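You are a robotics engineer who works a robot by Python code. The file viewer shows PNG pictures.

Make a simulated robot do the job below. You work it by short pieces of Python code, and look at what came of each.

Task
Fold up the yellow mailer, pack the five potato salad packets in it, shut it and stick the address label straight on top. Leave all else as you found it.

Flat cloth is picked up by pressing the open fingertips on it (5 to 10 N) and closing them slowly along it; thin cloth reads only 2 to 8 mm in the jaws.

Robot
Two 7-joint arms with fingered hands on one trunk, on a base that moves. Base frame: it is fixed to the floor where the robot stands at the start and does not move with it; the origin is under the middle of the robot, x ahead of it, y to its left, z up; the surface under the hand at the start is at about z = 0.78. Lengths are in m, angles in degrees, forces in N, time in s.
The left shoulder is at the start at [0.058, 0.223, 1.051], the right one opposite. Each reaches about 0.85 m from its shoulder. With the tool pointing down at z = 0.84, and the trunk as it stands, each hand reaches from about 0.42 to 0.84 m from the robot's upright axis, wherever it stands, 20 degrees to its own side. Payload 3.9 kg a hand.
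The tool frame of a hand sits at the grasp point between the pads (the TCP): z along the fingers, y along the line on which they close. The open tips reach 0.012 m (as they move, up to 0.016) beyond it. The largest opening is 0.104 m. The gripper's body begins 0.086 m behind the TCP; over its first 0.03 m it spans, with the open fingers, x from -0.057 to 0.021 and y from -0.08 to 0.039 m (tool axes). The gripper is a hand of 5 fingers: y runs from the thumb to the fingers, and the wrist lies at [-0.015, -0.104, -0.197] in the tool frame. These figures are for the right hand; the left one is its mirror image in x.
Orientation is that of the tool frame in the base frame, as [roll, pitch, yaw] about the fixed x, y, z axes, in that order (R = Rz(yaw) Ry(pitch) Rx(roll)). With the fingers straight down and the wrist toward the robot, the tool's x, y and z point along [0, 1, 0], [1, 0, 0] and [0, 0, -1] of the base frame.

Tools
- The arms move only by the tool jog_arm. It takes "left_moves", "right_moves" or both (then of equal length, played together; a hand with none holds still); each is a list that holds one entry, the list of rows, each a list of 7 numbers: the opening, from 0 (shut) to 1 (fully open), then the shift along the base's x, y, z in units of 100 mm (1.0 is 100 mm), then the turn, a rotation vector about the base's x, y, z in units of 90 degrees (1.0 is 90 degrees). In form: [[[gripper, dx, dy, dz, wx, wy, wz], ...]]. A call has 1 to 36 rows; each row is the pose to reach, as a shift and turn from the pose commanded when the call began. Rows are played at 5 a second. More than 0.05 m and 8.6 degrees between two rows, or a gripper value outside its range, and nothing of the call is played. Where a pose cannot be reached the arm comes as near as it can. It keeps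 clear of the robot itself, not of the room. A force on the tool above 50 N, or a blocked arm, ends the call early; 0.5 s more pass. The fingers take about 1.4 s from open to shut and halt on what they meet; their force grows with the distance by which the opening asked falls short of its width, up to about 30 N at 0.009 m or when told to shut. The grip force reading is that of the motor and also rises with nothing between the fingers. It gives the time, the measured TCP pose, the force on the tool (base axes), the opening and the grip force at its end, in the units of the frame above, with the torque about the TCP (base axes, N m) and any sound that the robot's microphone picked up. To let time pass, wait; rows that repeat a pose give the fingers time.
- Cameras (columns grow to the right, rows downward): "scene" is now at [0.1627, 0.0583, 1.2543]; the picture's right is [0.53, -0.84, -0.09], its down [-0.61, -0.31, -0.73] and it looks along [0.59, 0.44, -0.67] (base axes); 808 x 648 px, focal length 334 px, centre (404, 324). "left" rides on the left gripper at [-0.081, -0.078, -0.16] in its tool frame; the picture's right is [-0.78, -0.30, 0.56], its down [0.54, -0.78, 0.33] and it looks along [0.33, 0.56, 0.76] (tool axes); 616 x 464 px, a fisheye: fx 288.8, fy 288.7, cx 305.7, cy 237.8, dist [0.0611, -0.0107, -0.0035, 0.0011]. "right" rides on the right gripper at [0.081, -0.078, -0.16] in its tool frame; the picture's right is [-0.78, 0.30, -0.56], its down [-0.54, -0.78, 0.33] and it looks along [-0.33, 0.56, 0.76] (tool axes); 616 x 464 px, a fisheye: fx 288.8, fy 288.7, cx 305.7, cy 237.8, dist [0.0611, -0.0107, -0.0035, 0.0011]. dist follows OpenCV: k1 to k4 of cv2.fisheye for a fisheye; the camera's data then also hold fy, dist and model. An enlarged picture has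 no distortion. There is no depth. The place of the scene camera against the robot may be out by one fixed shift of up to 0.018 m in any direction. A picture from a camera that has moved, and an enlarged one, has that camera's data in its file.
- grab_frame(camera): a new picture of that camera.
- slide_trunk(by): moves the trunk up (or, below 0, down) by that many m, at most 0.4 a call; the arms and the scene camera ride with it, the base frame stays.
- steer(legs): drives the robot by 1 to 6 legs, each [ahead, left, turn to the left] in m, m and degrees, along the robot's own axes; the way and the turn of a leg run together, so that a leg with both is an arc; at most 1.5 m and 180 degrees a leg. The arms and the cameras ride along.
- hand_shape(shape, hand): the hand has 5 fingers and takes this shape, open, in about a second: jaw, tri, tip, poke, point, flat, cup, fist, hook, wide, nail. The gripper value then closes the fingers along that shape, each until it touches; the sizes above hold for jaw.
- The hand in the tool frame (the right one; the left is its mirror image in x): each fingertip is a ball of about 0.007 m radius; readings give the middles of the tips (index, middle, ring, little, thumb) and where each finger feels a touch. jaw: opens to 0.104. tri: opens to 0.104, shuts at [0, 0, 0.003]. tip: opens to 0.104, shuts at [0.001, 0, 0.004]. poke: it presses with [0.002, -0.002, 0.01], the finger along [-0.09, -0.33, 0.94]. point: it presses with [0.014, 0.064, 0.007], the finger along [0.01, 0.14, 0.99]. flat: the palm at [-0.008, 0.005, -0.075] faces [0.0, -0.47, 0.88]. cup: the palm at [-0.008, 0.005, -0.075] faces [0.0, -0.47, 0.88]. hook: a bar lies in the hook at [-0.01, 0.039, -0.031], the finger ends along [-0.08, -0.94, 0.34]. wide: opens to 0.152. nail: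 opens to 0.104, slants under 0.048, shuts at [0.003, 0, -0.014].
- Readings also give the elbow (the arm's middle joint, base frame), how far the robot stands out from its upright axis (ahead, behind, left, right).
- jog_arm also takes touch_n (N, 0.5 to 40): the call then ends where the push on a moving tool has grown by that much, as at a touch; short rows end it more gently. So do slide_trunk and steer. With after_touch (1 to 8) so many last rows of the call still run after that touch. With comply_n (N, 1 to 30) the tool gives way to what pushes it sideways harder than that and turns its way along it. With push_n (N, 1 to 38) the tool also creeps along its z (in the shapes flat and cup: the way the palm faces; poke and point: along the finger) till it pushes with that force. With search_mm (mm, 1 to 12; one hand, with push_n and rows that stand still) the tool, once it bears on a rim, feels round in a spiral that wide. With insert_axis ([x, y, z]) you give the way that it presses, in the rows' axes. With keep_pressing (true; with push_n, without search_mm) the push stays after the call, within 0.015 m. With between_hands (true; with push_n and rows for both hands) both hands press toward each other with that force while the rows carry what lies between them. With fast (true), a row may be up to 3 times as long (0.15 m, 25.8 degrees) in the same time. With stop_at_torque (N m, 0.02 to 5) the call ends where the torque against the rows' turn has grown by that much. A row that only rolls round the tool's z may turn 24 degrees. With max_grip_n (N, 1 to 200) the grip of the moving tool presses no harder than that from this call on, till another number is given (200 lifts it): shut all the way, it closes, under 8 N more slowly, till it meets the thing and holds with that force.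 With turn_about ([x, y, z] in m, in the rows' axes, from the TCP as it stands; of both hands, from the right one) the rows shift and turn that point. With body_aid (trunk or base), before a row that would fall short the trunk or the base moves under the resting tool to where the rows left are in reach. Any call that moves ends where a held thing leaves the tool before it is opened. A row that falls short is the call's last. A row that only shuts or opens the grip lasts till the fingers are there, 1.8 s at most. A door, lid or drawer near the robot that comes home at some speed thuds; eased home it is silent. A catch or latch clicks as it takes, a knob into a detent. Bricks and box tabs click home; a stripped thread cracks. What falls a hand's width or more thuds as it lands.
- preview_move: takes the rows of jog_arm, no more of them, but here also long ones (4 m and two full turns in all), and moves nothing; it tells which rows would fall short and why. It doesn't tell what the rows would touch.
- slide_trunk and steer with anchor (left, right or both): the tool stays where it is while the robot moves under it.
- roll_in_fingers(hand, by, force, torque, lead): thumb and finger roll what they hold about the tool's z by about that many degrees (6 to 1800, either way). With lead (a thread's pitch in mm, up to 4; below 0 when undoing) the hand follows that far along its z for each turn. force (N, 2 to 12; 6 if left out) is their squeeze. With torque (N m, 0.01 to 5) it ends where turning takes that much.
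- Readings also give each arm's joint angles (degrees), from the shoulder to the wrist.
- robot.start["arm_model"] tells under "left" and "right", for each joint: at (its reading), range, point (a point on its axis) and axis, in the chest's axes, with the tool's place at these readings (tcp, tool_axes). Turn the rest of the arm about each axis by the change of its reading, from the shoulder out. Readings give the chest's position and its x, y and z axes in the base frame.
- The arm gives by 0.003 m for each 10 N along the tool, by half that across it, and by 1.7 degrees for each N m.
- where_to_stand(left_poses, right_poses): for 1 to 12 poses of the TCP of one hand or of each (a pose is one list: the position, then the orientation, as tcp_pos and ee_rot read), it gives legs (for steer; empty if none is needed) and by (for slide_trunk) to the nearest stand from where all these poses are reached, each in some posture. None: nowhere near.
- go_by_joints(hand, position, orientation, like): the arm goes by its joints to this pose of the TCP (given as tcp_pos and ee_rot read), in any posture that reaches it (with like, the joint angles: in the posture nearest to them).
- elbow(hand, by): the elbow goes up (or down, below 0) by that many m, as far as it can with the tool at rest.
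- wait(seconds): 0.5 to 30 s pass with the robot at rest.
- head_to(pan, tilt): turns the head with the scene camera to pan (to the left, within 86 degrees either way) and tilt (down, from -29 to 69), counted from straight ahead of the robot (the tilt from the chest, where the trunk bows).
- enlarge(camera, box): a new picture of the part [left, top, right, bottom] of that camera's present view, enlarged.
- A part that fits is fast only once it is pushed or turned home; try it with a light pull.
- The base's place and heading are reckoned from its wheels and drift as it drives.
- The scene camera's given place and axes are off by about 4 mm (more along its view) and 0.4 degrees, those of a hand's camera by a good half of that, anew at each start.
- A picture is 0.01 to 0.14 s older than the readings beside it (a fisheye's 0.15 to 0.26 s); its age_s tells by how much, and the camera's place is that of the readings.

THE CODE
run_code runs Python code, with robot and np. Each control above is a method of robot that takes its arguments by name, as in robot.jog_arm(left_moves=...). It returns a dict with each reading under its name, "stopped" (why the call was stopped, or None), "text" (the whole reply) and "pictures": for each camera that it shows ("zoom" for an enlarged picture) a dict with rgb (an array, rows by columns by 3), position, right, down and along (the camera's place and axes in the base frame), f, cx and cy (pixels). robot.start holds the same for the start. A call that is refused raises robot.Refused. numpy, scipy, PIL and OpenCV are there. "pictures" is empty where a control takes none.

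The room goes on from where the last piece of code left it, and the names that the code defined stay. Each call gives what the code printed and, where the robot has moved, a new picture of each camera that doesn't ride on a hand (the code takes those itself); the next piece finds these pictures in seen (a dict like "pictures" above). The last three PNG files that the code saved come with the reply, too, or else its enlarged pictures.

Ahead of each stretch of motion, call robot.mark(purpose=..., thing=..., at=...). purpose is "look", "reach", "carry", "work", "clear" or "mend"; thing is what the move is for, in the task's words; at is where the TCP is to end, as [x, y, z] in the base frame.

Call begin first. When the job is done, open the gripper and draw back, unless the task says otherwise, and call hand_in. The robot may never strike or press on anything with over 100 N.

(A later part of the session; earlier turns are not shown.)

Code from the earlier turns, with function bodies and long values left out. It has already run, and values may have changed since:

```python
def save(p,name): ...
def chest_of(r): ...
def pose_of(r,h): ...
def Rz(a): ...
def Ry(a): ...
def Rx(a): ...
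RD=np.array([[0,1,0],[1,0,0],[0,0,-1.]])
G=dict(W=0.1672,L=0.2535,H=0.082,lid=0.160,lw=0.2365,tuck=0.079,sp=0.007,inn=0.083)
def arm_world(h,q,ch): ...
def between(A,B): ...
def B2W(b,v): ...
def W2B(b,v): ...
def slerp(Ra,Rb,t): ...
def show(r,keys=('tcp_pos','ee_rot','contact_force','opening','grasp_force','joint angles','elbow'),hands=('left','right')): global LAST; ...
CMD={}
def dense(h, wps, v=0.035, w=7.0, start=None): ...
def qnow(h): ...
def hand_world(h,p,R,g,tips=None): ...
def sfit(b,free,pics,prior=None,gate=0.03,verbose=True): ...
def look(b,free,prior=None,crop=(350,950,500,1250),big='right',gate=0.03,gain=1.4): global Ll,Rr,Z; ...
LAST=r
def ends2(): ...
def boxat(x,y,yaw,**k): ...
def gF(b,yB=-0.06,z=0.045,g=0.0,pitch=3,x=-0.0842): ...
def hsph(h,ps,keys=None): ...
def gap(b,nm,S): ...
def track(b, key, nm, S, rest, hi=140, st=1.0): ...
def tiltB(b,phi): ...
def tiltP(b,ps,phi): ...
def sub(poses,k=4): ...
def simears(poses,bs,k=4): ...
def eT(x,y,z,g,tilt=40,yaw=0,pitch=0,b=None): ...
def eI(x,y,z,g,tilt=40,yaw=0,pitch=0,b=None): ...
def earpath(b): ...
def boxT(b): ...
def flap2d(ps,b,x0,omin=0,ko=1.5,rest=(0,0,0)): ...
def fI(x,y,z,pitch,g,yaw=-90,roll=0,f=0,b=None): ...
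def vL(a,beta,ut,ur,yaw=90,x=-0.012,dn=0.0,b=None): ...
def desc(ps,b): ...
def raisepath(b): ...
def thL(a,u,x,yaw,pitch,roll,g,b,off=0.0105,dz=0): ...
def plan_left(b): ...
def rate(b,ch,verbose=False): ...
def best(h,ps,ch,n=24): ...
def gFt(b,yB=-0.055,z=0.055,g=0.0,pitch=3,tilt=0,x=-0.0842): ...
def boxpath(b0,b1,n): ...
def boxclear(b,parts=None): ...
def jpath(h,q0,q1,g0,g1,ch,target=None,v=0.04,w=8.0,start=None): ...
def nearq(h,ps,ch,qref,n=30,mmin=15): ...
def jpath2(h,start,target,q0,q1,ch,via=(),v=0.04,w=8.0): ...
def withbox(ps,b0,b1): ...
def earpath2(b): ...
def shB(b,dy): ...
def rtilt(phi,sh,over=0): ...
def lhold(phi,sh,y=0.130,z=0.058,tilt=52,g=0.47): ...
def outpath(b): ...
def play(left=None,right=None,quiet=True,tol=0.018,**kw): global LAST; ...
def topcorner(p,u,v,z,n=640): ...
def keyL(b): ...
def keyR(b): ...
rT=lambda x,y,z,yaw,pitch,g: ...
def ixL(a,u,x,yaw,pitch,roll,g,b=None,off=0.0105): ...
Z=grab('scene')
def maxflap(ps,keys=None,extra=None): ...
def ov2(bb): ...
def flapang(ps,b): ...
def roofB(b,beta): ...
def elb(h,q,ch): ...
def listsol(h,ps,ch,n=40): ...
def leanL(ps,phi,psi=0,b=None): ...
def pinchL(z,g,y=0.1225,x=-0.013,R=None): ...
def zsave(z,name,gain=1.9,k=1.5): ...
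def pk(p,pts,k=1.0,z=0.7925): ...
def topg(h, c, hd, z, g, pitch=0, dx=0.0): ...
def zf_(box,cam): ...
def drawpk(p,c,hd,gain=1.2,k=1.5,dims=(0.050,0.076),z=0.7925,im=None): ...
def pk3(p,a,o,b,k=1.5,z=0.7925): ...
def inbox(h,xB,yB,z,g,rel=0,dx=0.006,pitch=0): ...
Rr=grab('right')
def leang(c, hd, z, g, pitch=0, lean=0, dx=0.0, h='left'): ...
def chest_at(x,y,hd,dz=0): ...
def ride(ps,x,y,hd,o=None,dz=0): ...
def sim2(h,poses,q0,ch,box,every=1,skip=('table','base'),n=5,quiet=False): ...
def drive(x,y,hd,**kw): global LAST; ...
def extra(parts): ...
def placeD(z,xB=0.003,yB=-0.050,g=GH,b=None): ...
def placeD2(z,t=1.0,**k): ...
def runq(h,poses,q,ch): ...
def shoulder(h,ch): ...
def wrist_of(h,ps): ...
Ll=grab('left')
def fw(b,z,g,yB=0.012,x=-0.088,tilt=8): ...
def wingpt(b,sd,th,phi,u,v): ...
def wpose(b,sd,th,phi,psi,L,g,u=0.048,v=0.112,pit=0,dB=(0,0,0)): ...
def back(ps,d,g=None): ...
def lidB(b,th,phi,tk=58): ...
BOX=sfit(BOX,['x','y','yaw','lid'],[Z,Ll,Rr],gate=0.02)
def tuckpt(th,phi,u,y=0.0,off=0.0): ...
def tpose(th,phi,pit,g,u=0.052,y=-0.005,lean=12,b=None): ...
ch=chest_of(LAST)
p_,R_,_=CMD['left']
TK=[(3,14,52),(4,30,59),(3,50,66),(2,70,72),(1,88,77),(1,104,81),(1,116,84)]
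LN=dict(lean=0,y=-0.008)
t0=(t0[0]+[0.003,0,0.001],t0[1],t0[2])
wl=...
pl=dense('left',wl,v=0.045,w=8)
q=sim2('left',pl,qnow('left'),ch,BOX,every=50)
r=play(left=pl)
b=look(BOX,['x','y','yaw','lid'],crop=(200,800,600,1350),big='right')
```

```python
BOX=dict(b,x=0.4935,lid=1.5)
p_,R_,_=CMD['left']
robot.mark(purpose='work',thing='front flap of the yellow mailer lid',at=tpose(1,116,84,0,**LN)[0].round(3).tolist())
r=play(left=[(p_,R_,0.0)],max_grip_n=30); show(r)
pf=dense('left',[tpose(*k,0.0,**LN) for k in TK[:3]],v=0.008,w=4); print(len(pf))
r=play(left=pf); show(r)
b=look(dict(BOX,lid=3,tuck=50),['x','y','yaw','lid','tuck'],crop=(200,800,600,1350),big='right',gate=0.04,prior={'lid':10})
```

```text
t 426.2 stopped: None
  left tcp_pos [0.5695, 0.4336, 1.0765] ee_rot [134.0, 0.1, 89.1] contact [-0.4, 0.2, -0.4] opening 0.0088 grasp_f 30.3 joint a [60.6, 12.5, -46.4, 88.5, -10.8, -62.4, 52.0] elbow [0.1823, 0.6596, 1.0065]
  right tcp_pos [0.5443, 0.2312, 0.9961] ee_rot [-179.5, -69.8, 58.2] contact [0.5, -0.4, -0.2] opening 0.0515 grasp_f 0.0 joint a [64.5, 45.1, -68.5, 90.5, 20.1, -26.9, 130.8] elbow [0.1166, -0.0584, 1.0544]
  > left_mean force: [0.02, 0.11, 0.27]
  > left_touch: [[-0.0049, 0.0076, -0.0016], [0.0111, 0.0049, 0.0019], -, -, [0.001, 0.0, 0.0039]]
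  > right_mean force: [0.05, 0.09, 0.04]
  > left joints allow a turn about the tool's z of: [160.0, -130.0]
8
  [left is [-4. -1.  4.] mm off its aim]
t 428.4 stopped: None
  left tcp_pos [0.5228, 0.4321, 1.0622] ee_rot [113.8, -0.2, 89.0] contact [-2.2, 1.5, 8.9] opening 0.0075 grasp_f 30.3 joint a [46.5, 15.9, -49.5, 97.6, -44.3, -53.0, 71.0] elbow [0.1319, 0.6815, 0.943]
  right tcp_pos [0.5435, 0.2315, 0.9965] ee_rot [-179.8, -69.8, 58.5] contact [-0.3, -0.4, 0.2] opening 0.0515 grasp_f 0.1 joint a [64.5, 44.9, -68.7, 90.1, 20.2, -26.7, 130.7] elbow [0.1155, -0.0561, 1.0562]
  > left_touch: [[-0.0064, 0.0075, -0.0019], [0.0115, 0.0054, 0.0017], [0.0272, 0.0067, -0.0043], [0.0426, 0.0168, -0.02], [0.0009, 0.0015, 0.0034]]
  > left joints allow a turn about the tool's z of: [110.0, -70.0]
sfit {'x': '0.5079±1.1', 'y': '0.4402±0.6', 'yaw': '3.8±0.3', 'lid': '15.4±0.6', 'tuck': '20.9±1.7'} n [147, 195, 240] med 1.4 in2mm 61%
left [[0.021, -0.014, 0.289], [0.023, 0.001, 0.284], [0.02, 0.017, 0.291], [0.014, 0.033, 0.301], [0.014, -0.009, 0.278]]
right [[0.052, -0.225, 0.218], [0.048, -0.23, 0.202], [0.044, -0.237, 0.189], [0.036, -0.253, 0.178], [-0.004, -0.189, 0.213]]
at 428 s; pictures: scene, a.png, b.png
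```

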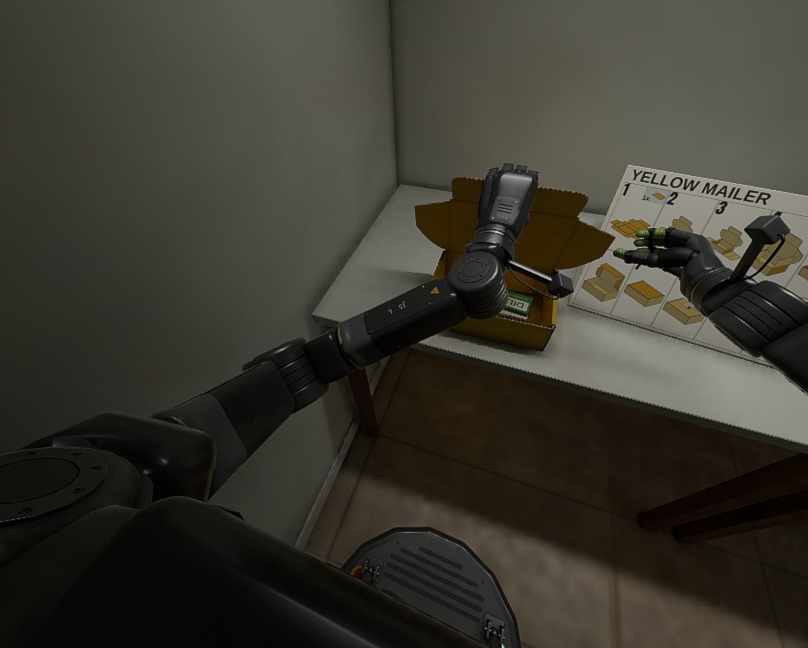

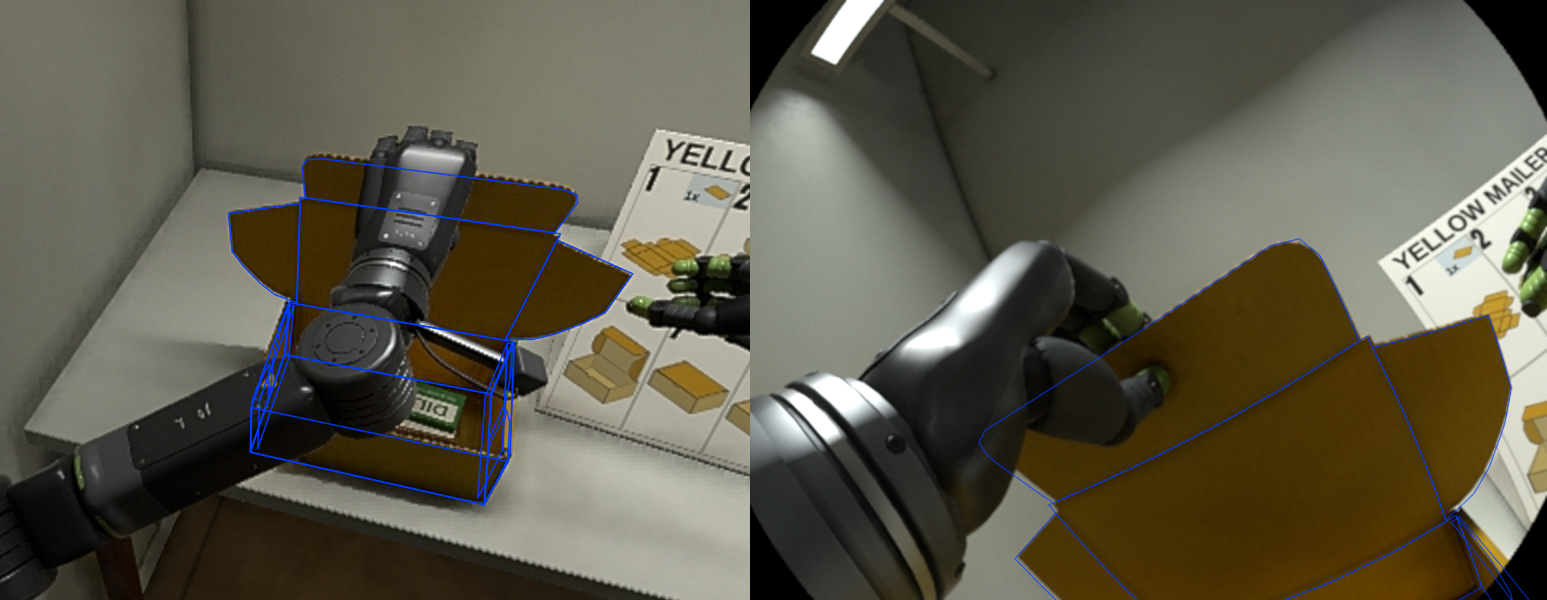

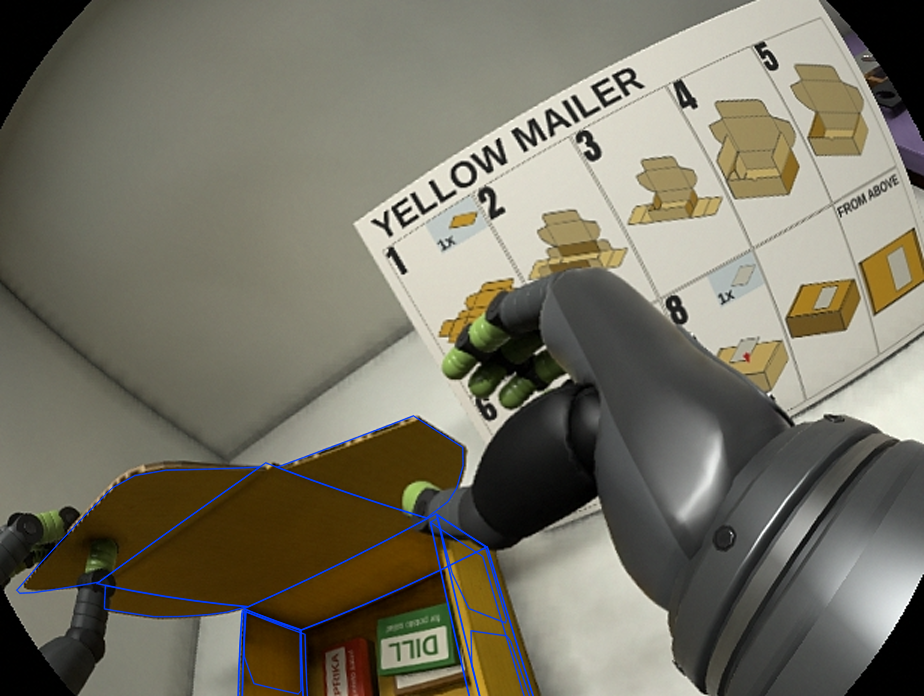

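```python
BOX=b; print(np.round(W2B(BOX,CMD['left'][0]),4),np.round(tuckpt(15.4,21,0.05),4))
def tp2(th,phi,pit): 
    p,R,g=tpose(th,phi,pit,0.0,u=0.050,lean=0,y=-0.009); return (p,Rz(-2)@R,g)
pf=dense('left',[tp2(7,46,68),tp2(1,62,72),tp2(-2,80,76)],v=0.007,w=4); print(len(pf))
r=play(left=pf); show(r)
b=look(dict(BOX,lid=-1,tuck=76),['x','y','yaw','lid','tuck'],crop=(200,800,600,1350),big='right',gate=0.04,prior={'lid':10})
```

```text
[ 0.0182 -0.0086  0.2751] [0.0103 0.     0.2784]
5
  [left is [-2. -2.  5.] mm off its aim]
t 430.0 stopped: None
  left tcp_pos [0.5469, 0.4321, 1.0423] ee_rot [103.4, -0.2, 91.5] contact [-2.6, 0.3, 7.1] opening 0.0071 grasp_f 30.1 joint a [44.9, 12.6, -51.2, 84.7, -70.3, -49.4, 92.7] elbow [0.1257, 0.6605, 0.9327]
  right tcp_pos [0.5439, 0.2314, 0.9962] ee_rot [-179.5, -69.8, 58.2] contact [0.5, -0.3, -0.6] opening 0.0515 grasp_f 0.1 joint a [64.6, 44.9, -68.6, 90.1, 20.3, -26.8, 130.7] elbow [0.1155, -0.0561, 1.0562]
  > left_touch: [[-0.0061, 0.0049, 0.0001], [0.0102, 0.0039, 0.0027], [0.027, 0.0041, -0.003], -, [-0.0002, 0.0008, 0.0024]]
  > left joints allow a turn about the tool's z of: [130.0, -80.0]
sfit {'x': '0.529±1.5', 'y': '0.4377±0.9', 'yaw': '9.1±0.4', 'lid': '8.4±0.7', 'tuck': '63.7±1.0'} n [142, 202, 204] med 1.4 in2mm 59%
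left [[0.019, -0.014, 0.268], [0.023, 0.001, 0.266], [0.02, 0.019, 0.268], [0.013, 0.034, 0.279], [0.017, -0.008, 0.256]]
right [[0.011, -0.223, 0.217], [0.006, -0.227, 0.202], [0.001, -0.234, 0.189], [-0.008, -0.249, 0.178], [-0.042, -0.182, 0.213]]
at 430 s; pictures: scene, a.png, b.png
```

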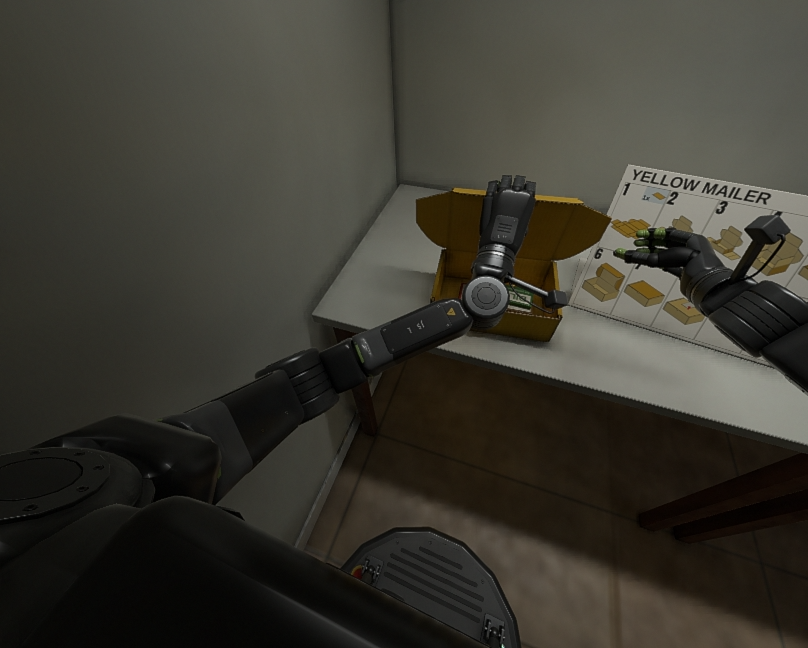

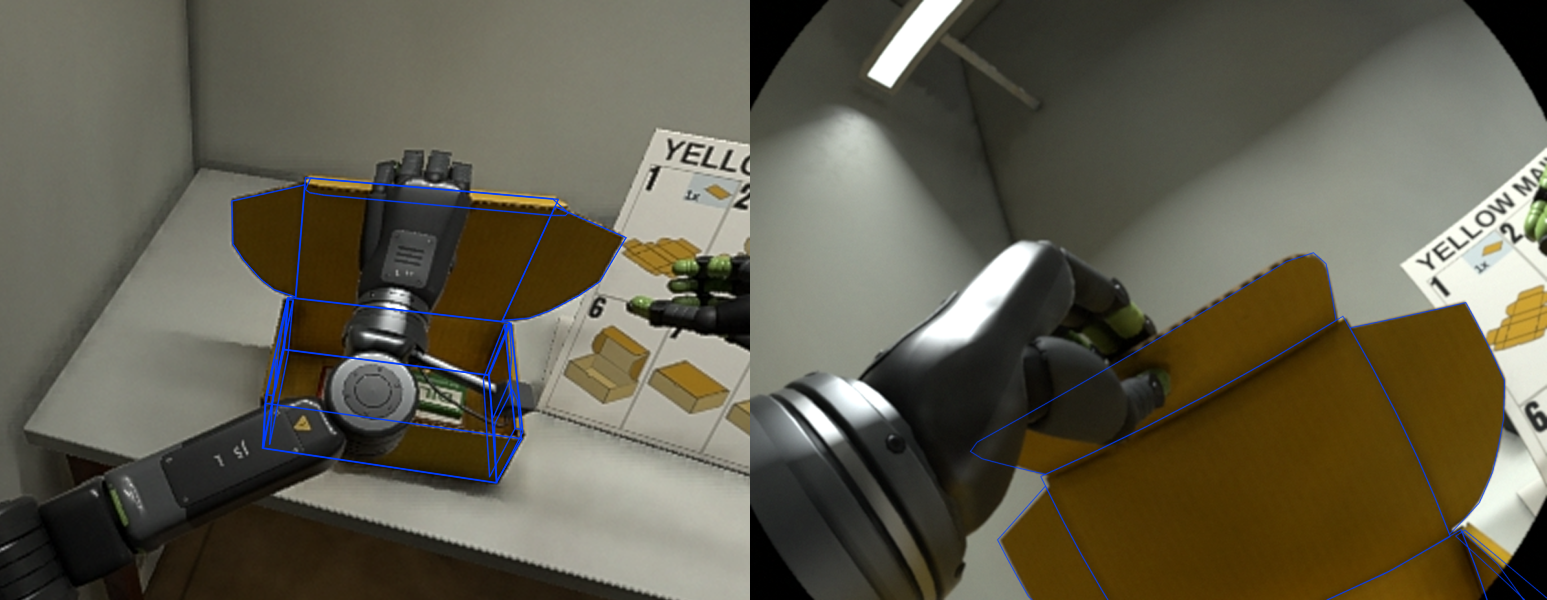

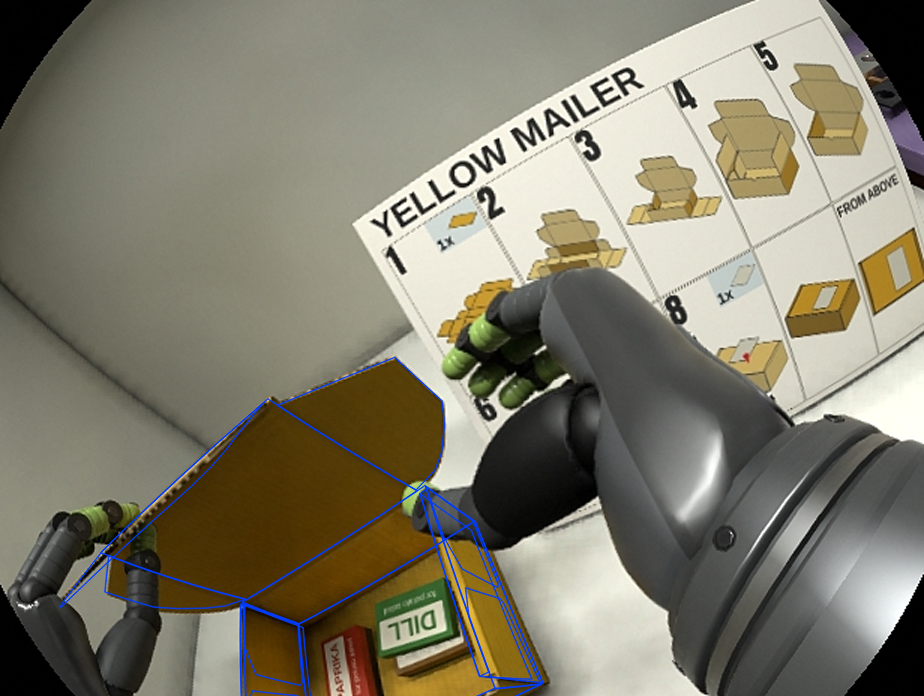

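```python
BOX=b; p_,R_,_=CMD['left']; pm=pose_of(LAST,'left')[0]
def Rt(pit,hd=3): return Rz(hd)@Ry(-pit)@RD
pf=dense('left',[(np.array([pm[0]-0.002,pm[1],1.015]),Rt(81),0.0),(np.array([pm[0]-0.001,pm[1],0.994]),Rt(86),0.0)],v=0.007,w=4); print(len(pf))
sim2('left',pf,qnow('left'),chest_of(LAST),dict(BOX,lid=4,tuck=115),quiet=True)
r=play(left=pf); show(r)
b=look(dict(BOX,lid=5,tuck=112),['x','y','yaw','lid','tuck'],crop=(200,800,600,1350),big='right',gate=0.04,prior={'lid':10})
```

```text
8
   worst thumb/tuck:-9@5 mid/lid:45@0 wrist/F:46@7 cam/FR:87@7 wrist/FL:89@7 wrist/sL:91@7
  [left is [-3. -1.  9.] mm off its aim]
t 432.1 stopped: None
  left tcp_pos [0.5431, 0.4313, 1.0034] ee_rot [92.1, -0.5, 93.2] contact [-1.9, 0.2, 13.8] opening 0.0071 grasp_f 30.2 joint a [44.4, 10.7, -58.0, 70.6, -93.2, -58.7, 116.3] elbow [0.125, 0.649, 0.9278]
  right tcp_pos [0.5433, 0.2308, 0.997] ee_rot [-179.6, -69.9, 58.3] contact [1.0, -0.4, 0.1] opening 0.0515 grasp_f 0.1 joint a [64.5, 44.9, -68.6, 90.1, 20.2, -26.7, 130.8] elbow [0.1155, -0.0561, 1.0562]
  > left_touch: [[-0.0059, 0.0041, 0.0025], [0.0131, 0.0069, 0.011], [0.0267, 0.004, 0.0012], -, [0.0001, -0.0015, -0.0009]]
  > left joints allow a turn about the tool's z of: [310.0, -90.0]
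sfit {'x': '0.5272±1.7', 'y': '0.4381±1.0', 'yaw': '8.7±0.4', 'lid': '8.7±0.7', 'tuck': '107.4±3.3'} n [168, 183, 175] med 1.8 in2mm 54%
left [[0.015, -0.015, 0.229], [0.019, -0.0, 0.231], [0.016, 0.018, 0.23], [0.006, 0.033, 0.238], [0.016, -0.009, 0.215]]
right [[0.014, -0.224, 0.218], [0.009, -0.228, 0.202], [0.004, -0.235, 0.189], [-0.005, -0.251, 0.179], [-0.039, -0.184, 0.213]]
at 432 s; pictures: scene, a.png, b.png
```

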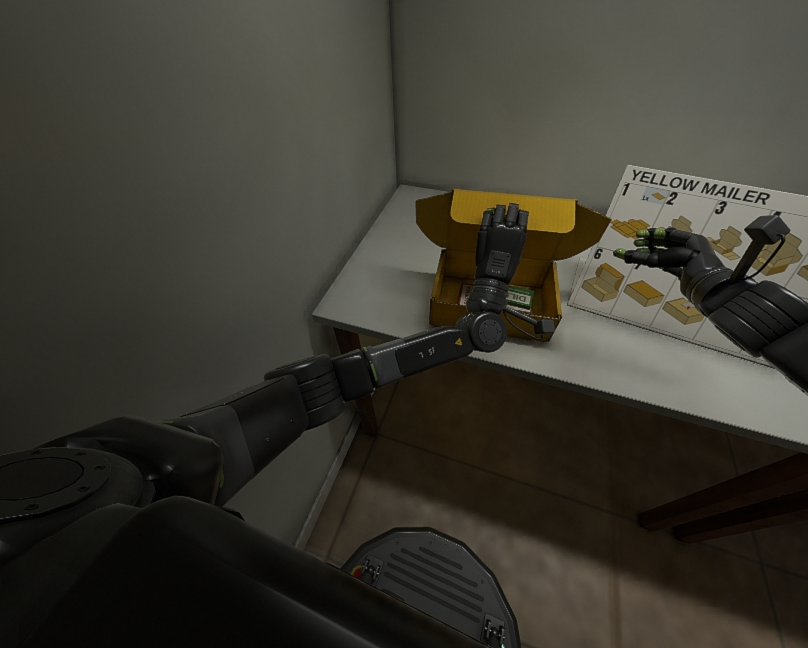

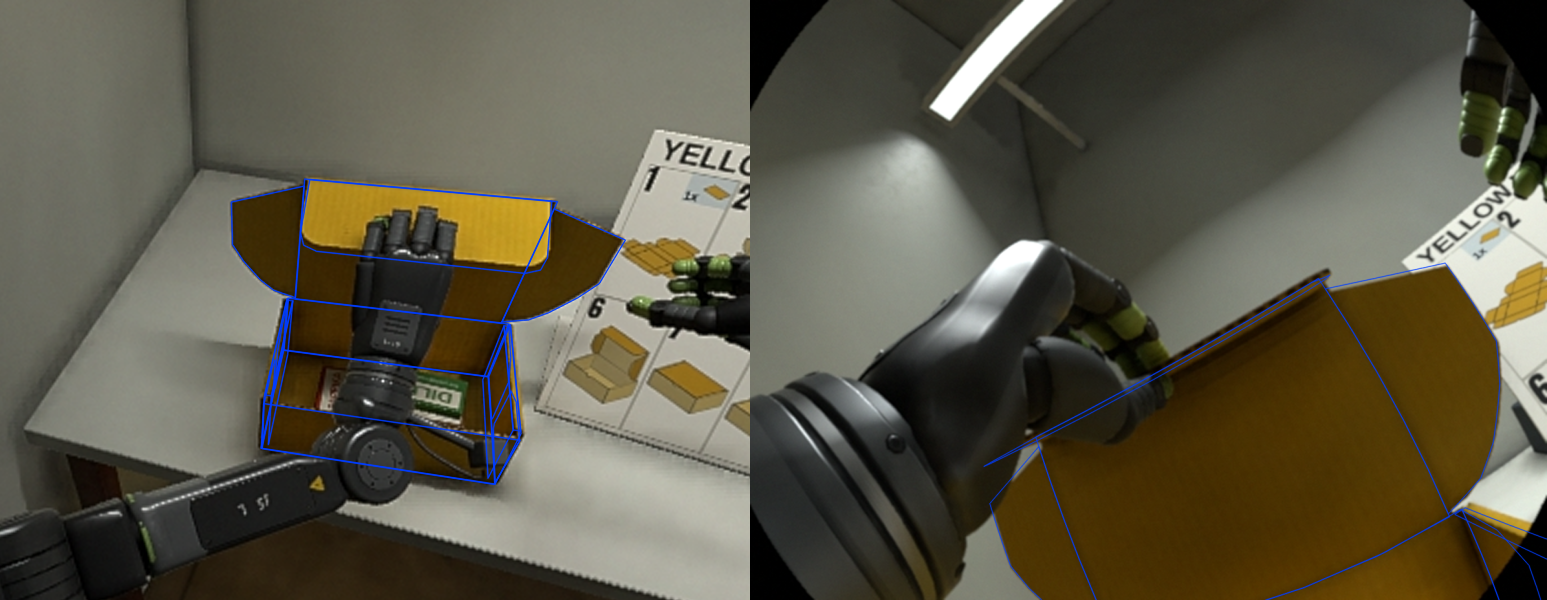

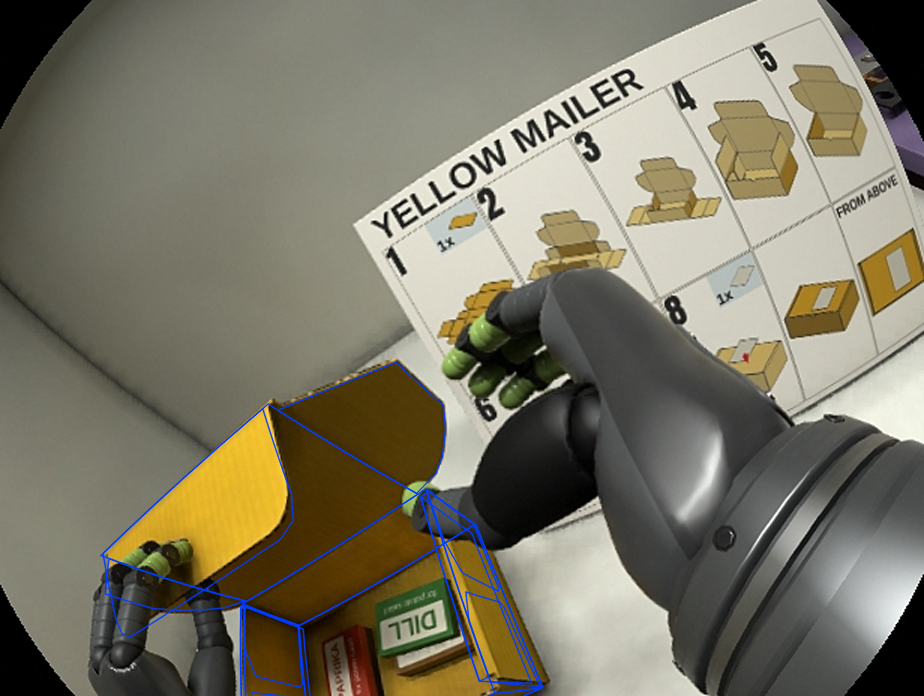

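```python
BOX=dict(b,tuck=103); pm=pose_of(LAST,'left')[0]
pf=dense('left',[(np.array([0.545,0.432,1.02]),Rt(78),0.0,2),(np.array([0.548,0.434,1.045]),Rt(66),0.0,2),(np.array([0.540,0.446,1.053]),Rt(60),0.0,1),(np.array([0.512,0.470,1.052]),Rt(60,4),0.0,3)])
robot.mark(purpose='carry',thing='yellow mailer, away from the card',at=pf[-1][0].round(3).tolist())
r=play(left=pf); show(r)
b=look(dict(BOX,x=0.503,y=0.474,lid=12,tuck=46),['x','y','yaw','lid','tuck'],crop=(200,800,600,1350),big='right',gate=0.04,prior={'lid':10})
```

```text
t 434.1 stopped: None
  left tcp_pos [0.5101, 0.4696, 1.0535] ee_rot [119.6, -0.1, 93.7] contact [0.9, -0.2, 1.6] opening 0.005 grasp_f 30.1 joint a [42.6, 16.5, -43.8, 103.8, -37.9, -59.0, 61.0] elbow [0.1183, 0.6867, 0.9288]
  right tcp_pos [0.5434, 0.2322, 0.9957] ee_rot [-179.3, -69.8, 57.9] contact [-0.8, -0.1, -0.1] opening 0.0515 grasp_f 0.1 joint a [64.6, 45.0, -68.6, 90.4, 20.3, -26.9, 130.8] elbow [0.1124, -0.0592, 1.0529]
  > left_touch: [[-0.0068, 0.0038, 0.0011], [0.0106, 0.0022, 0.0028], -, -, [0.0, 0.0004, 0.0022]]
  > left joints allow a turn about the tool's z of: [300.0, -70.0]
sfit {'x': '0.4894±0.9', 'y': '0.4705±1.0', 'yaw': '18.4±0.3', 'lid': '8.0±0.6', 'tuck': '52.4±1.1'} n [134, 188, 137] med 0.9 in2mm 65%
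left [[0.023, -0.015, 0.277], [0.027, 0.002, 0.274], [0.028, 0.018, 0.279], [0.026, 0.034, 0.291], [0.018, -0.007, 0.267]]
right [[0.002, -0.265, 0.217], [-0.003, -0.268, 0.201], [-0.01, -0.274, 0.188], [-0.021, -0.288, 0.177], [-0.044, -0.216, 0.212]]
at 434 s; pictures: scene, a.png, b.png
```

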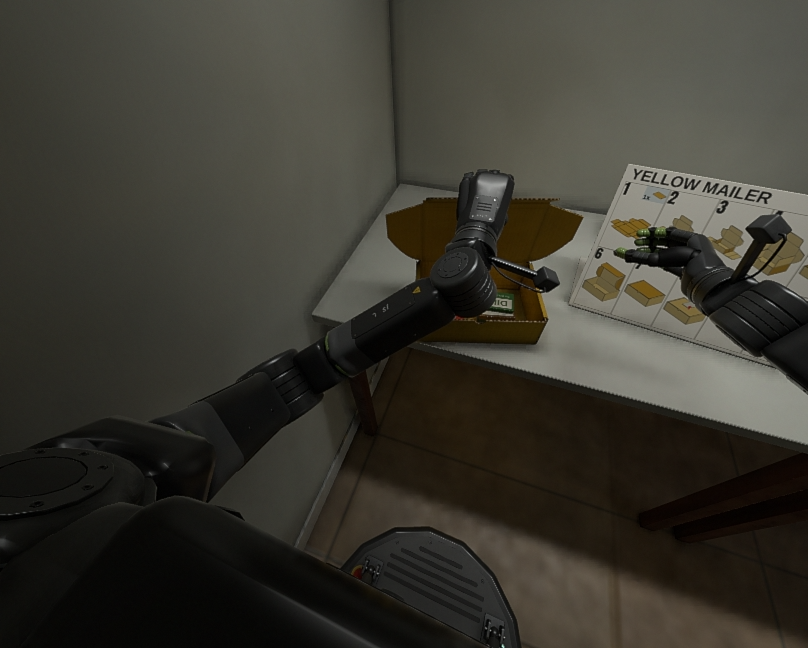

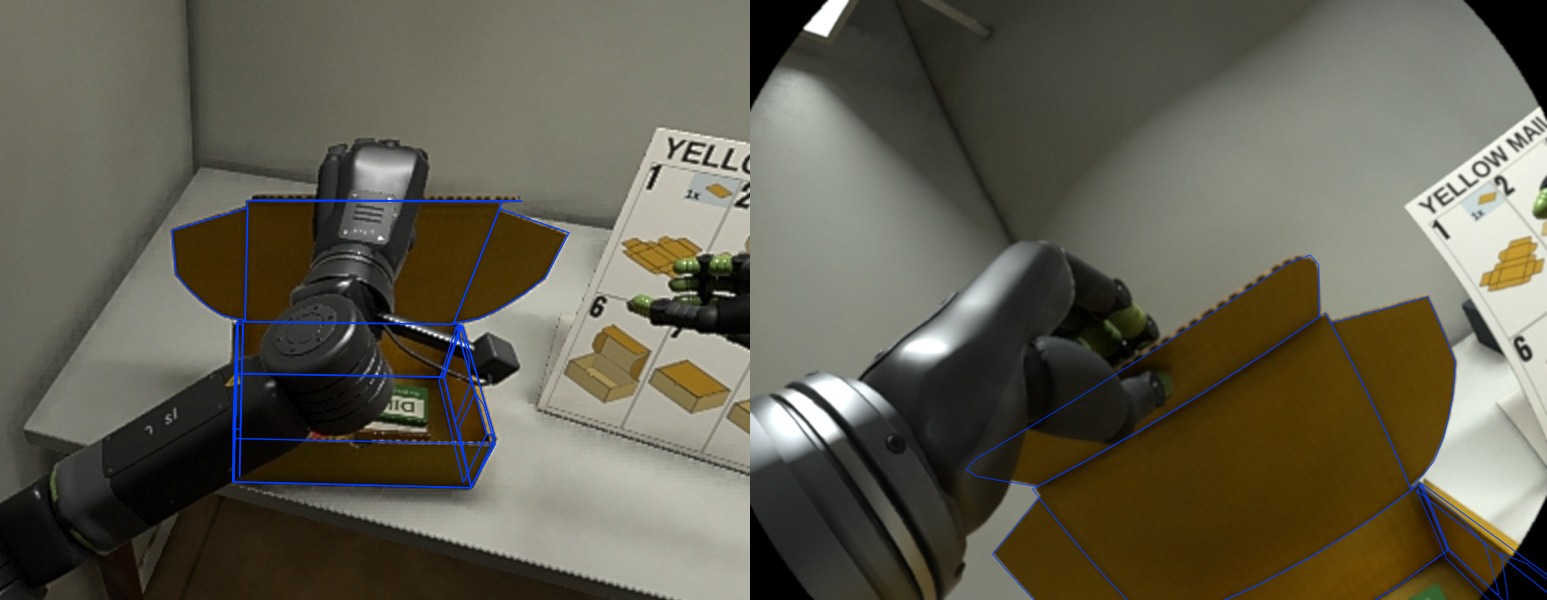

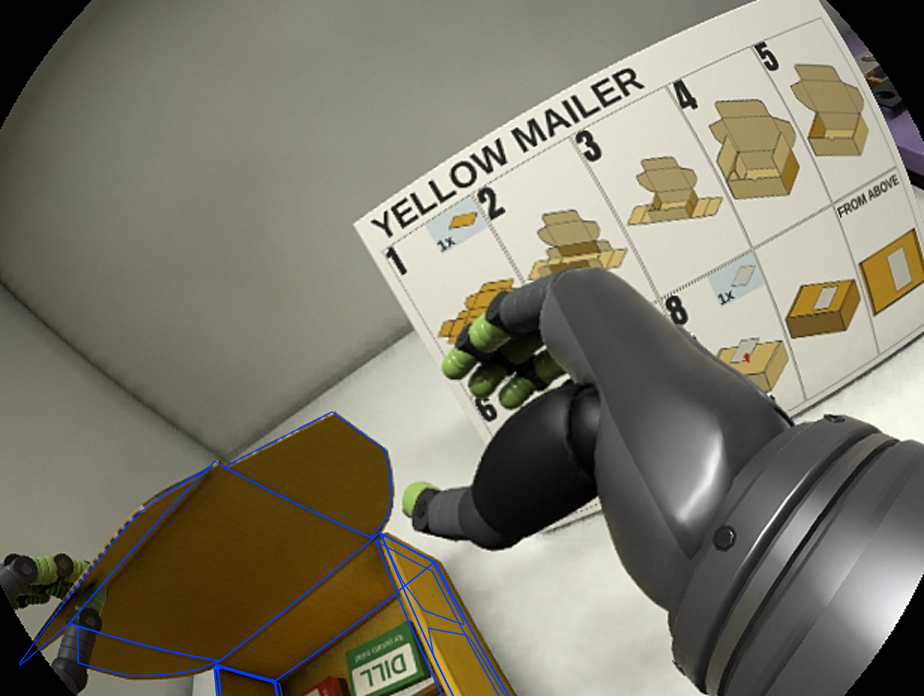

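```python
BOX=dict(b,tuck=48,lid=7); ch=chest_of(LAST); p_,R_,_=CMD['left']
B3=dict(BOX,x=0.505,y=0.462,yaw=10)
def bmix(a,c,t): return dict(a,**{k:a[k]+(c[k]-a[k])*t for k in ('x','y','yaw')})
# (share of the way to B3, lid, wing, heading, lean)
WK=[(0,7,0,30,66),(0.3,6,22,42,69),(0.6,5,45,54,72),(0.85,5,70,65,75),(1,5,96,73,78),(1,14,95,73,80),(1,24,92,73,83),(1,33,90,73,86),(1,40,90,73,88)]
def wp(sd,k,g=0.0,b0=None,b1=None): return wpose(bmix(b0 or BOX,b1 or B3,k[0]),sd,*k[1:],g,u=0.046,v=0.115)
rl=back(wp(1,WK[0],0.5),0.055); rr=back(wp(-1,WK[0],0.45),0.05)
wl=[(p_-0.03*R_[:,2],R_,0.45,1),(p_-0.06*R_[:,2]+[0,0.01,0],R_,0.45,1),(np.array([0.425,0.58,1.07]),slerp(R_,rl[1],0.5),0.5),(np.array([0.44,0.675,1.02]),slerp(R_,rl[1],0.9),0.5),rl,wp(1,WK[0],0.5)]
pl=dense('left',wl,v=0.04,w=8); print(len(pl)); qa=sim2('left',pl,qnow('left'),ch,BOX,every=3)
pr=dense('right',[rr,wp(-1,WK[0],0.45)],v=0.03); qb=sim2('right',pr,qnow('right'),ch,BOX)
for k in WK:
    bb=lidB(bmix(BOX,B3,k[0]),k[1],k[2],48); a=wp(1,k); c=wp(-1,k); print(k)
    qa=sim2('left',[a],qa,ch,bb,skip=('wL','table'),n=3); qb=sim2('right',[c],qb,ch,bb,skip=('wR','table'),n=3)
    print('    between',between({**hand_world('left',*a),**arm_world('left',qa,ch)},{**hand_world('right',*c),**arm_world('right',qb,ch)}))
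```

```text
14
0 [0.486 0.468 1.067] e0 [ 42  17 -44 110 -36 -63  58] m34 el [0.11 0.69 0.93] idx/tuck:13 mid/tuck:15 ring/tuck:18 lit/tuck:22 thumb/tuck:31
3 [0.446 0.518 1.077] e0 [ 36  22 -34 123 -25 -69  61] m21 el [0.09 0.71 0.91] ring/tuck:17 mid/tuck:18 idx/tuck:24 lit/tuck:26 thumb/tuck:45
6 [0.425 0.58  1.07 ] e0 [ 28  26 -18 129  -8 -71  72] m15 el [0.05 0.74 0.9 ] fore/wall:18 upper/wall:18 idx/tuck:23 mid/tuck:29 ring/tuck:41
9 [0.436 0.651 1.032] e0 [ 20  29  -2 123  13 -63  80] m21 el [0.01 0.76 0.9 ] fore/wall:-9 upper/wall:-9 ring/wL:46 mid/wL:46 idx/wL:54
12 [0.485 0.664 0.989] e0 [ 23  25   0 108  21 -55  83] m36 el [0.02 0.74 0.89] mid/wL:8 idx/wL:10 fore/wall:12 upper/wall:12 ring/wL:13
13 [0.504 0.647 0.978] e0 [ 25  23  -3 104  18 -53  83] m40 el [0.04 0.73 0.89] lit/wL:9 ring/wL:9 mid/wL:14 idx/wL:16 thumb/wL:23
   worst fore/wall:-16@10 mid/wL:8@12 mid/tuck:13@4 thumb/lid:33@13 ring/oL:101@13 ring/sL:101@13
0 [0.563 0.25  0.998] e0 [ 74  42 -79  82  34 -18 122] m50 el [ 0.14 -0.05  1.08] idx/wR:66 mid/wR:71 ring/card:73 lit/card:76 mid/card:78
1 [0.58  0.272 0.998] e0 [  89   37 -102   72   55   -4  113] m45 el [ 0.17 -0.02  1.14] idx/wR:38 mid/wR:43 ring/wR:54 ring/card:58 lit/card:59
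2 [0.597 0.293 0.998] e0 [ 103   23 -136   59   64   18  127] m11 el [0.2  0.04 1.2 ] idx/wR:17 mid/wR:19 ring/wR:29 lit/card:41 ring/card:42
3 [0.602 0.315 0.988] e0 [ 100   20 -134   57   65   16  126] m13 el [0.21 0.06 1.19] mid/wR:5 idx/wR:8 ring/wR:10 lit/wR:27 thumb/wR:31
4 [0.607 0.338 0.978] e0 [  98   17 -132   53   66   15  125] m15 el [0.21 0.07 1.18] lit/wR:7 ring/wR:7 mid/wR:12 idx/wR:15 thumb/wR:21
   worst mid/wR:5@3 lit/card:29@4 thumb/lid:32@4 thumb/tuck:56@4 ring/oR:100@4 ring/sR:100@4
(0, 7, 0, 30, 66)
0 [0.504 0.647 0.978] e0 [ 25  23  -3 104  18 -53  83] m40 el [0.04 0.73 0.89] fore/wall:29 upper/wall:29 thumb/lid:32
   worst fore/wall:29@0 thumb/lid:32@0 thumb/tuck:57@0 ring/oL:94@0 ring/sL:94@0 ring/B:96@0
0 [0.607 0.338 0.978] e0 [  98   17 -132   53   66   15  125] m15 el [0.21 0.07 1.18] thumb/lid:32 idx/lid:36 lit/card:37
   worst thumb/lid:32@0 lit/card:37@0 thumb/tuck:57@0 ring/oR:94@0 ring/sR:94@0 ring/B:96@0
    between (np.float64(0.29825307855701777), 'thumb', 'thumb')
(0.3, 6, 22, 42, 69)
0 [0.502 0.636 0.977] e0 [ 23  13  -2 107  -1 -54  91] m36 el [0.03 0.68 0.87] thumb/lid:35 idx/lid:36 mid/lid:42
   worst thumb/lid:35@0 idx/tuck:58@0 fore/wall:80@0 lit/oL:89@0 lit/sL:89@0 lit/BL:93@0
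0 [0.59  0.329 0.977] e0 [ 65  26 -65  72  27 -24 115] m49 el [0.17 0.03 1.03] thumb/lid:35 idx/lid:36 mid/lid:42
   worst thumb/lid:35@0 idx/tuck:58@0 lit/card:61@0 lit/oR:89@0 lit/sR:89@0 lit/BR:93@0
    between (np.float64(0.28512244812895887), 'thumb', 'thumb')
(0.6, 5, 45, 54, 72)
0 [0.504 0.62  0.976] e0 [ 22   2  -2 106 -20 -54  99] m25 el [0.03 0.62 0.86] idx/lid:36 thumb/lid:37 mid/lid:42
   worst idx/lid:36@0 idx/tuck:57@0 lit/oL:79@0 lit/sL:79@0 lit/iL:83@0 lit/BL:84@0
0 [0.573 0.329 0.976] e0 [ 52  20 -50  83  -3 -42 129] m43 el [0.14 0.06 0.97] idx/lid:36 thumb/lid:37 mid/lid:42
   worst idx/lid:36@0 idx/tuck:57@0 lit/oR:79@0 lit/sR:79@0 lit/iR:83@0 lit/card:83@0
    between (np.float64(0.25183284018744295), 'wrist', 'wrist')
(0.85, 5, 70, 65, 75)
0 [0.506 0.599 0.975] e0 [ 22  -9  -3 103 -41 -51 109] m14 el [0.03 0.55 0.86] idx/lid:35 thumb/lid:39 mid/lid:40
   worst idx/lid:35@0 idx/tuck:56@0 lit/oL:68@0 lit/sL:68@0 lit/iL:71@0 lit/BL:76@0
0 [0.558 0.339 0.975] e0 [ 45  11 -46  85 -23 -56 139] m33 el [0.13 0.11 0.93] idx/lid:35 thumb/lid:39 mid/lid:40
   worst idx/lid:35@0 idx/tuck:56@0 lit/oR:68@0 lit/sR:68@0 lit/iR:71@0 lit/BR:76@0
    between (np.float64(0.13634808700974096), 'wrist', 'wrist')
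(1, 5, 96, 73, 78)
0 [0.513 0.577 0.975] e0 [ 23 -17  -3  97 -60 -48 121] m6 el [0.03 0.51 0.88] idx/lid:34 mid/lid:38 thumb/lid:40
   worst idx/lid:34@0 idx/tuck:53@0 lit/oL:63@0 lit/sL:63@0 lit/iL:63@0 lit/BL:71@0
0 [0.552 0.356 0.975] e0 [ 44   3 -46  82 -37 -63 147] m25 el [0.12 0.15 0.92] idx/lid:34 mid/lid:38 thumb/lid:40
   worst idx/lid:34@0 idx/tuck:53@0 lit/oR:63@0 lit/sR:63@0 lit/iR:63@0 lit/BR:71@0
    between (np.float64(0.035207749708396345), 'wrist', 'wrist')
(1, 14, 95, 73, 80)
0 [0.496 0.575 0.964] e0 [ 19 -17  -4  99 -63 -46 125] m6 el [0.01 0.51 0.87] idx/lid:33 mid/lid:40 thumb/lid:40
   worst idx/lid:33@0 lit/oL:52@0 lit/sL:52@0 lit/iL:53@0 idx/tuck:53@0 lit/FL:60@0
0 [0.535 0.353 0.964] e0 [ 40   5 -47  85 -41 -63 150] m22 el [0.11 0.14 0.91] idx/lid:33 mid/lid:40 thumb/lid:40
   worst idx/lid:33@0 lit/oR:52@0 lit/sR:52@0 lit/iR:53@0 idx/tuck:53@0 lit/FR:60@0
    between (np.float64(0.03727272213343271), 'wrist', 'wrist')
(1, 24, 92, 73, 83)
0 [0.48  0.575 0.95 ] e0 [ 15 -16  -4 100 -68 -42 132] m7 el [-0.02  0.51  0.86] idx/lid:33 lit/oL:37 lit/sL:37
   worst idx/lid:33@0 lit/oL:37@0 lit/sL:37@0 lit/iL:38@0 lit/F:42@0 lit/FL:43@0
0 [0.52  0.347 0.95 ] e0 [ 37   6 -48  87 -46 -62 155] m17 el [0.09 0.13 0.9 ] idx/lid:33 lit/oR:37 lit/sR:37
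   worst idx/lid:33@0 lit/oR:37@0 lit/sR:37@0 lit/iR:38@0 lit/F:42@0 lit/FR:43@0
    between (np.float64(0.04251755737515011), 'wrist', 'wrist')
(1, 33, 90, 73, 86)
0 [0.467 0.574 0.935] e0 [ 11 -16  -5 100 -75 -39 142] m7 el [-0.03  0.51  0.85] lit/oL:22 lit/sL:22 lit/iL:23
   worst lit/oL:22@0 lit/sL:22@0 lit/iL:23@0 lit/FL:25@0 lit/F:26@0 idx/lid:33@0
0 [0.508 0.344 0.935] e0 [ 34   7 -49  87 -51 -60 162] m10 el [0.08 0.13 0.89] lit/oR:22 lit/sR:22 lit/iR:23
   worst lit/oR:22@0 lit/sR:22@0 lit/iR:23@0 lit/FR:25@0 lit/F:26@0 idx/lid:33@0
    between (np.float64(0.04584925529540428), 'wrist', 'wrist')
(1, 40, 90, 73, 88)
0 [0.459 0.573 0.923] e0 [  9 -15  -5  98 -80 -37 150] m8 el [-0.05  0.52  0.85] lit/oL:8 lit/sL:8 lit/FL:10
   worst lit/oL:8@0 lit/sL:8@0 lit/FL:10@0 lit/iL:11@0 lit/F:16@0 idx/lid:33@0
0 [0.5   0.342 0.923] e0 [ 32   8 -50  86 -56 -59 167] m5 el [0.07 0.13 0.88] lit/oR:8 lit/sR:8 lit/FR:10
   worst lit/oR:8@0 lit/sR:8@0 lit/FR:10@0 lit/iR:11@0 lit/F:16@0 idx/lid:33@0
    between (np.float64(0.045753954028520914), 'wrist', 'wrist')
at 434 s; pictures: none, as the robot has not moved
```

```python
_=look(BOX,None,crop=(200,800,600,1350),big='right')
save(Z['rgb'],'c.png')
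print(LAST['text'])
```

```text
left [[0.023, -0.015, 0.277], [0.027, 0.002, 0.274], [0.028, 0.018, 0.279], [0.026, 0.034, 0.291], [0.018, -0.007, 0.267]]
right [[0.002, -0.265, 0.217], [-0.003, -0.268, 0.201], [-0.01, -0.274, 0.188], [-0.021, -0.288, 0.177], [-0.044, -0.216, 0.212]]
time: 434.1
left_tcp_pos: [0.5101, 0.4696, 1.0535]
left_ee_rot: [119.6, -0.1, 93.7]
left_contact_force: [0.9, -0.2, 1.6]
left_moment: [0.11, 0.0, -0.02]
left_opening: 0.005
left_grasp_force: 30.1
left_shape: jaw
left_fingertips: [[-0.0064, 0.0086, 0.0011], [0.0106, 0.0056, 0.0029], [0.0269, 0.0085, -0.0022], [0.0417, 0.0164, -0.0134], [0.0003, -0.0037, 0.0003]]
left_touch: [[-0.0068, 0.0038, 0.0011], [0.0106, 0.0022, 0.0028], -, -, [0.0, 0.0004, 0.0022]]
left_joint angles: [42.6, 16.5, -43.8, 103.8, -37.9, -59.0, 61.0]
left_elbow: [0.1183, 0.6867, 0.9288]
right_tcp_pos: [0.5434, 0.2322, 0.9957]
right_ee_rot: [-179.3, -69.8, 57.9]
right_contact_force: [-0.8, -0.1, -0.1]
right_moment: [0.03, -0.04, 0.01]
right_opening: 0.0515
right_grasp_force: 0.1
right_shape: jaw
right_fingertips: [[0.0059, 0.0333, 0.0043], [-0.0109, 0.0324, 0.0036], [-0.0261, 0.0331, 0.0], [-0.0421, 0.036, -0.0126], [0.0002, -0.0335, 0.0027]]
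right_joint angles: [64.6, 45.0, -68.6, 90.4, 20.3, -26.9, 130.8]
right_elbow: [0.1124, -0.0592, 1.0529]
left joints allow a turn about the tool's z of: [300.0, -70.0]
trunk travel left (down, up): [-0.28, 0.112]
robot x, y, heading: [-0.1243, 0.3836, -0.4]
stands out: [0.716, 0.379, 0.373, 0.519]
chest position: [-0.1385, 0.3829, 1.1642]
chest axes: [[0.9988, -0.0079, -0.0485], [0.0079, 1.0, 0.0008], [0.0485, -0.0012, 0.9988]]
head pan, tilt: [22.0, 48.0]
at 434 s; pictures: a.png, b.png, c.png
```

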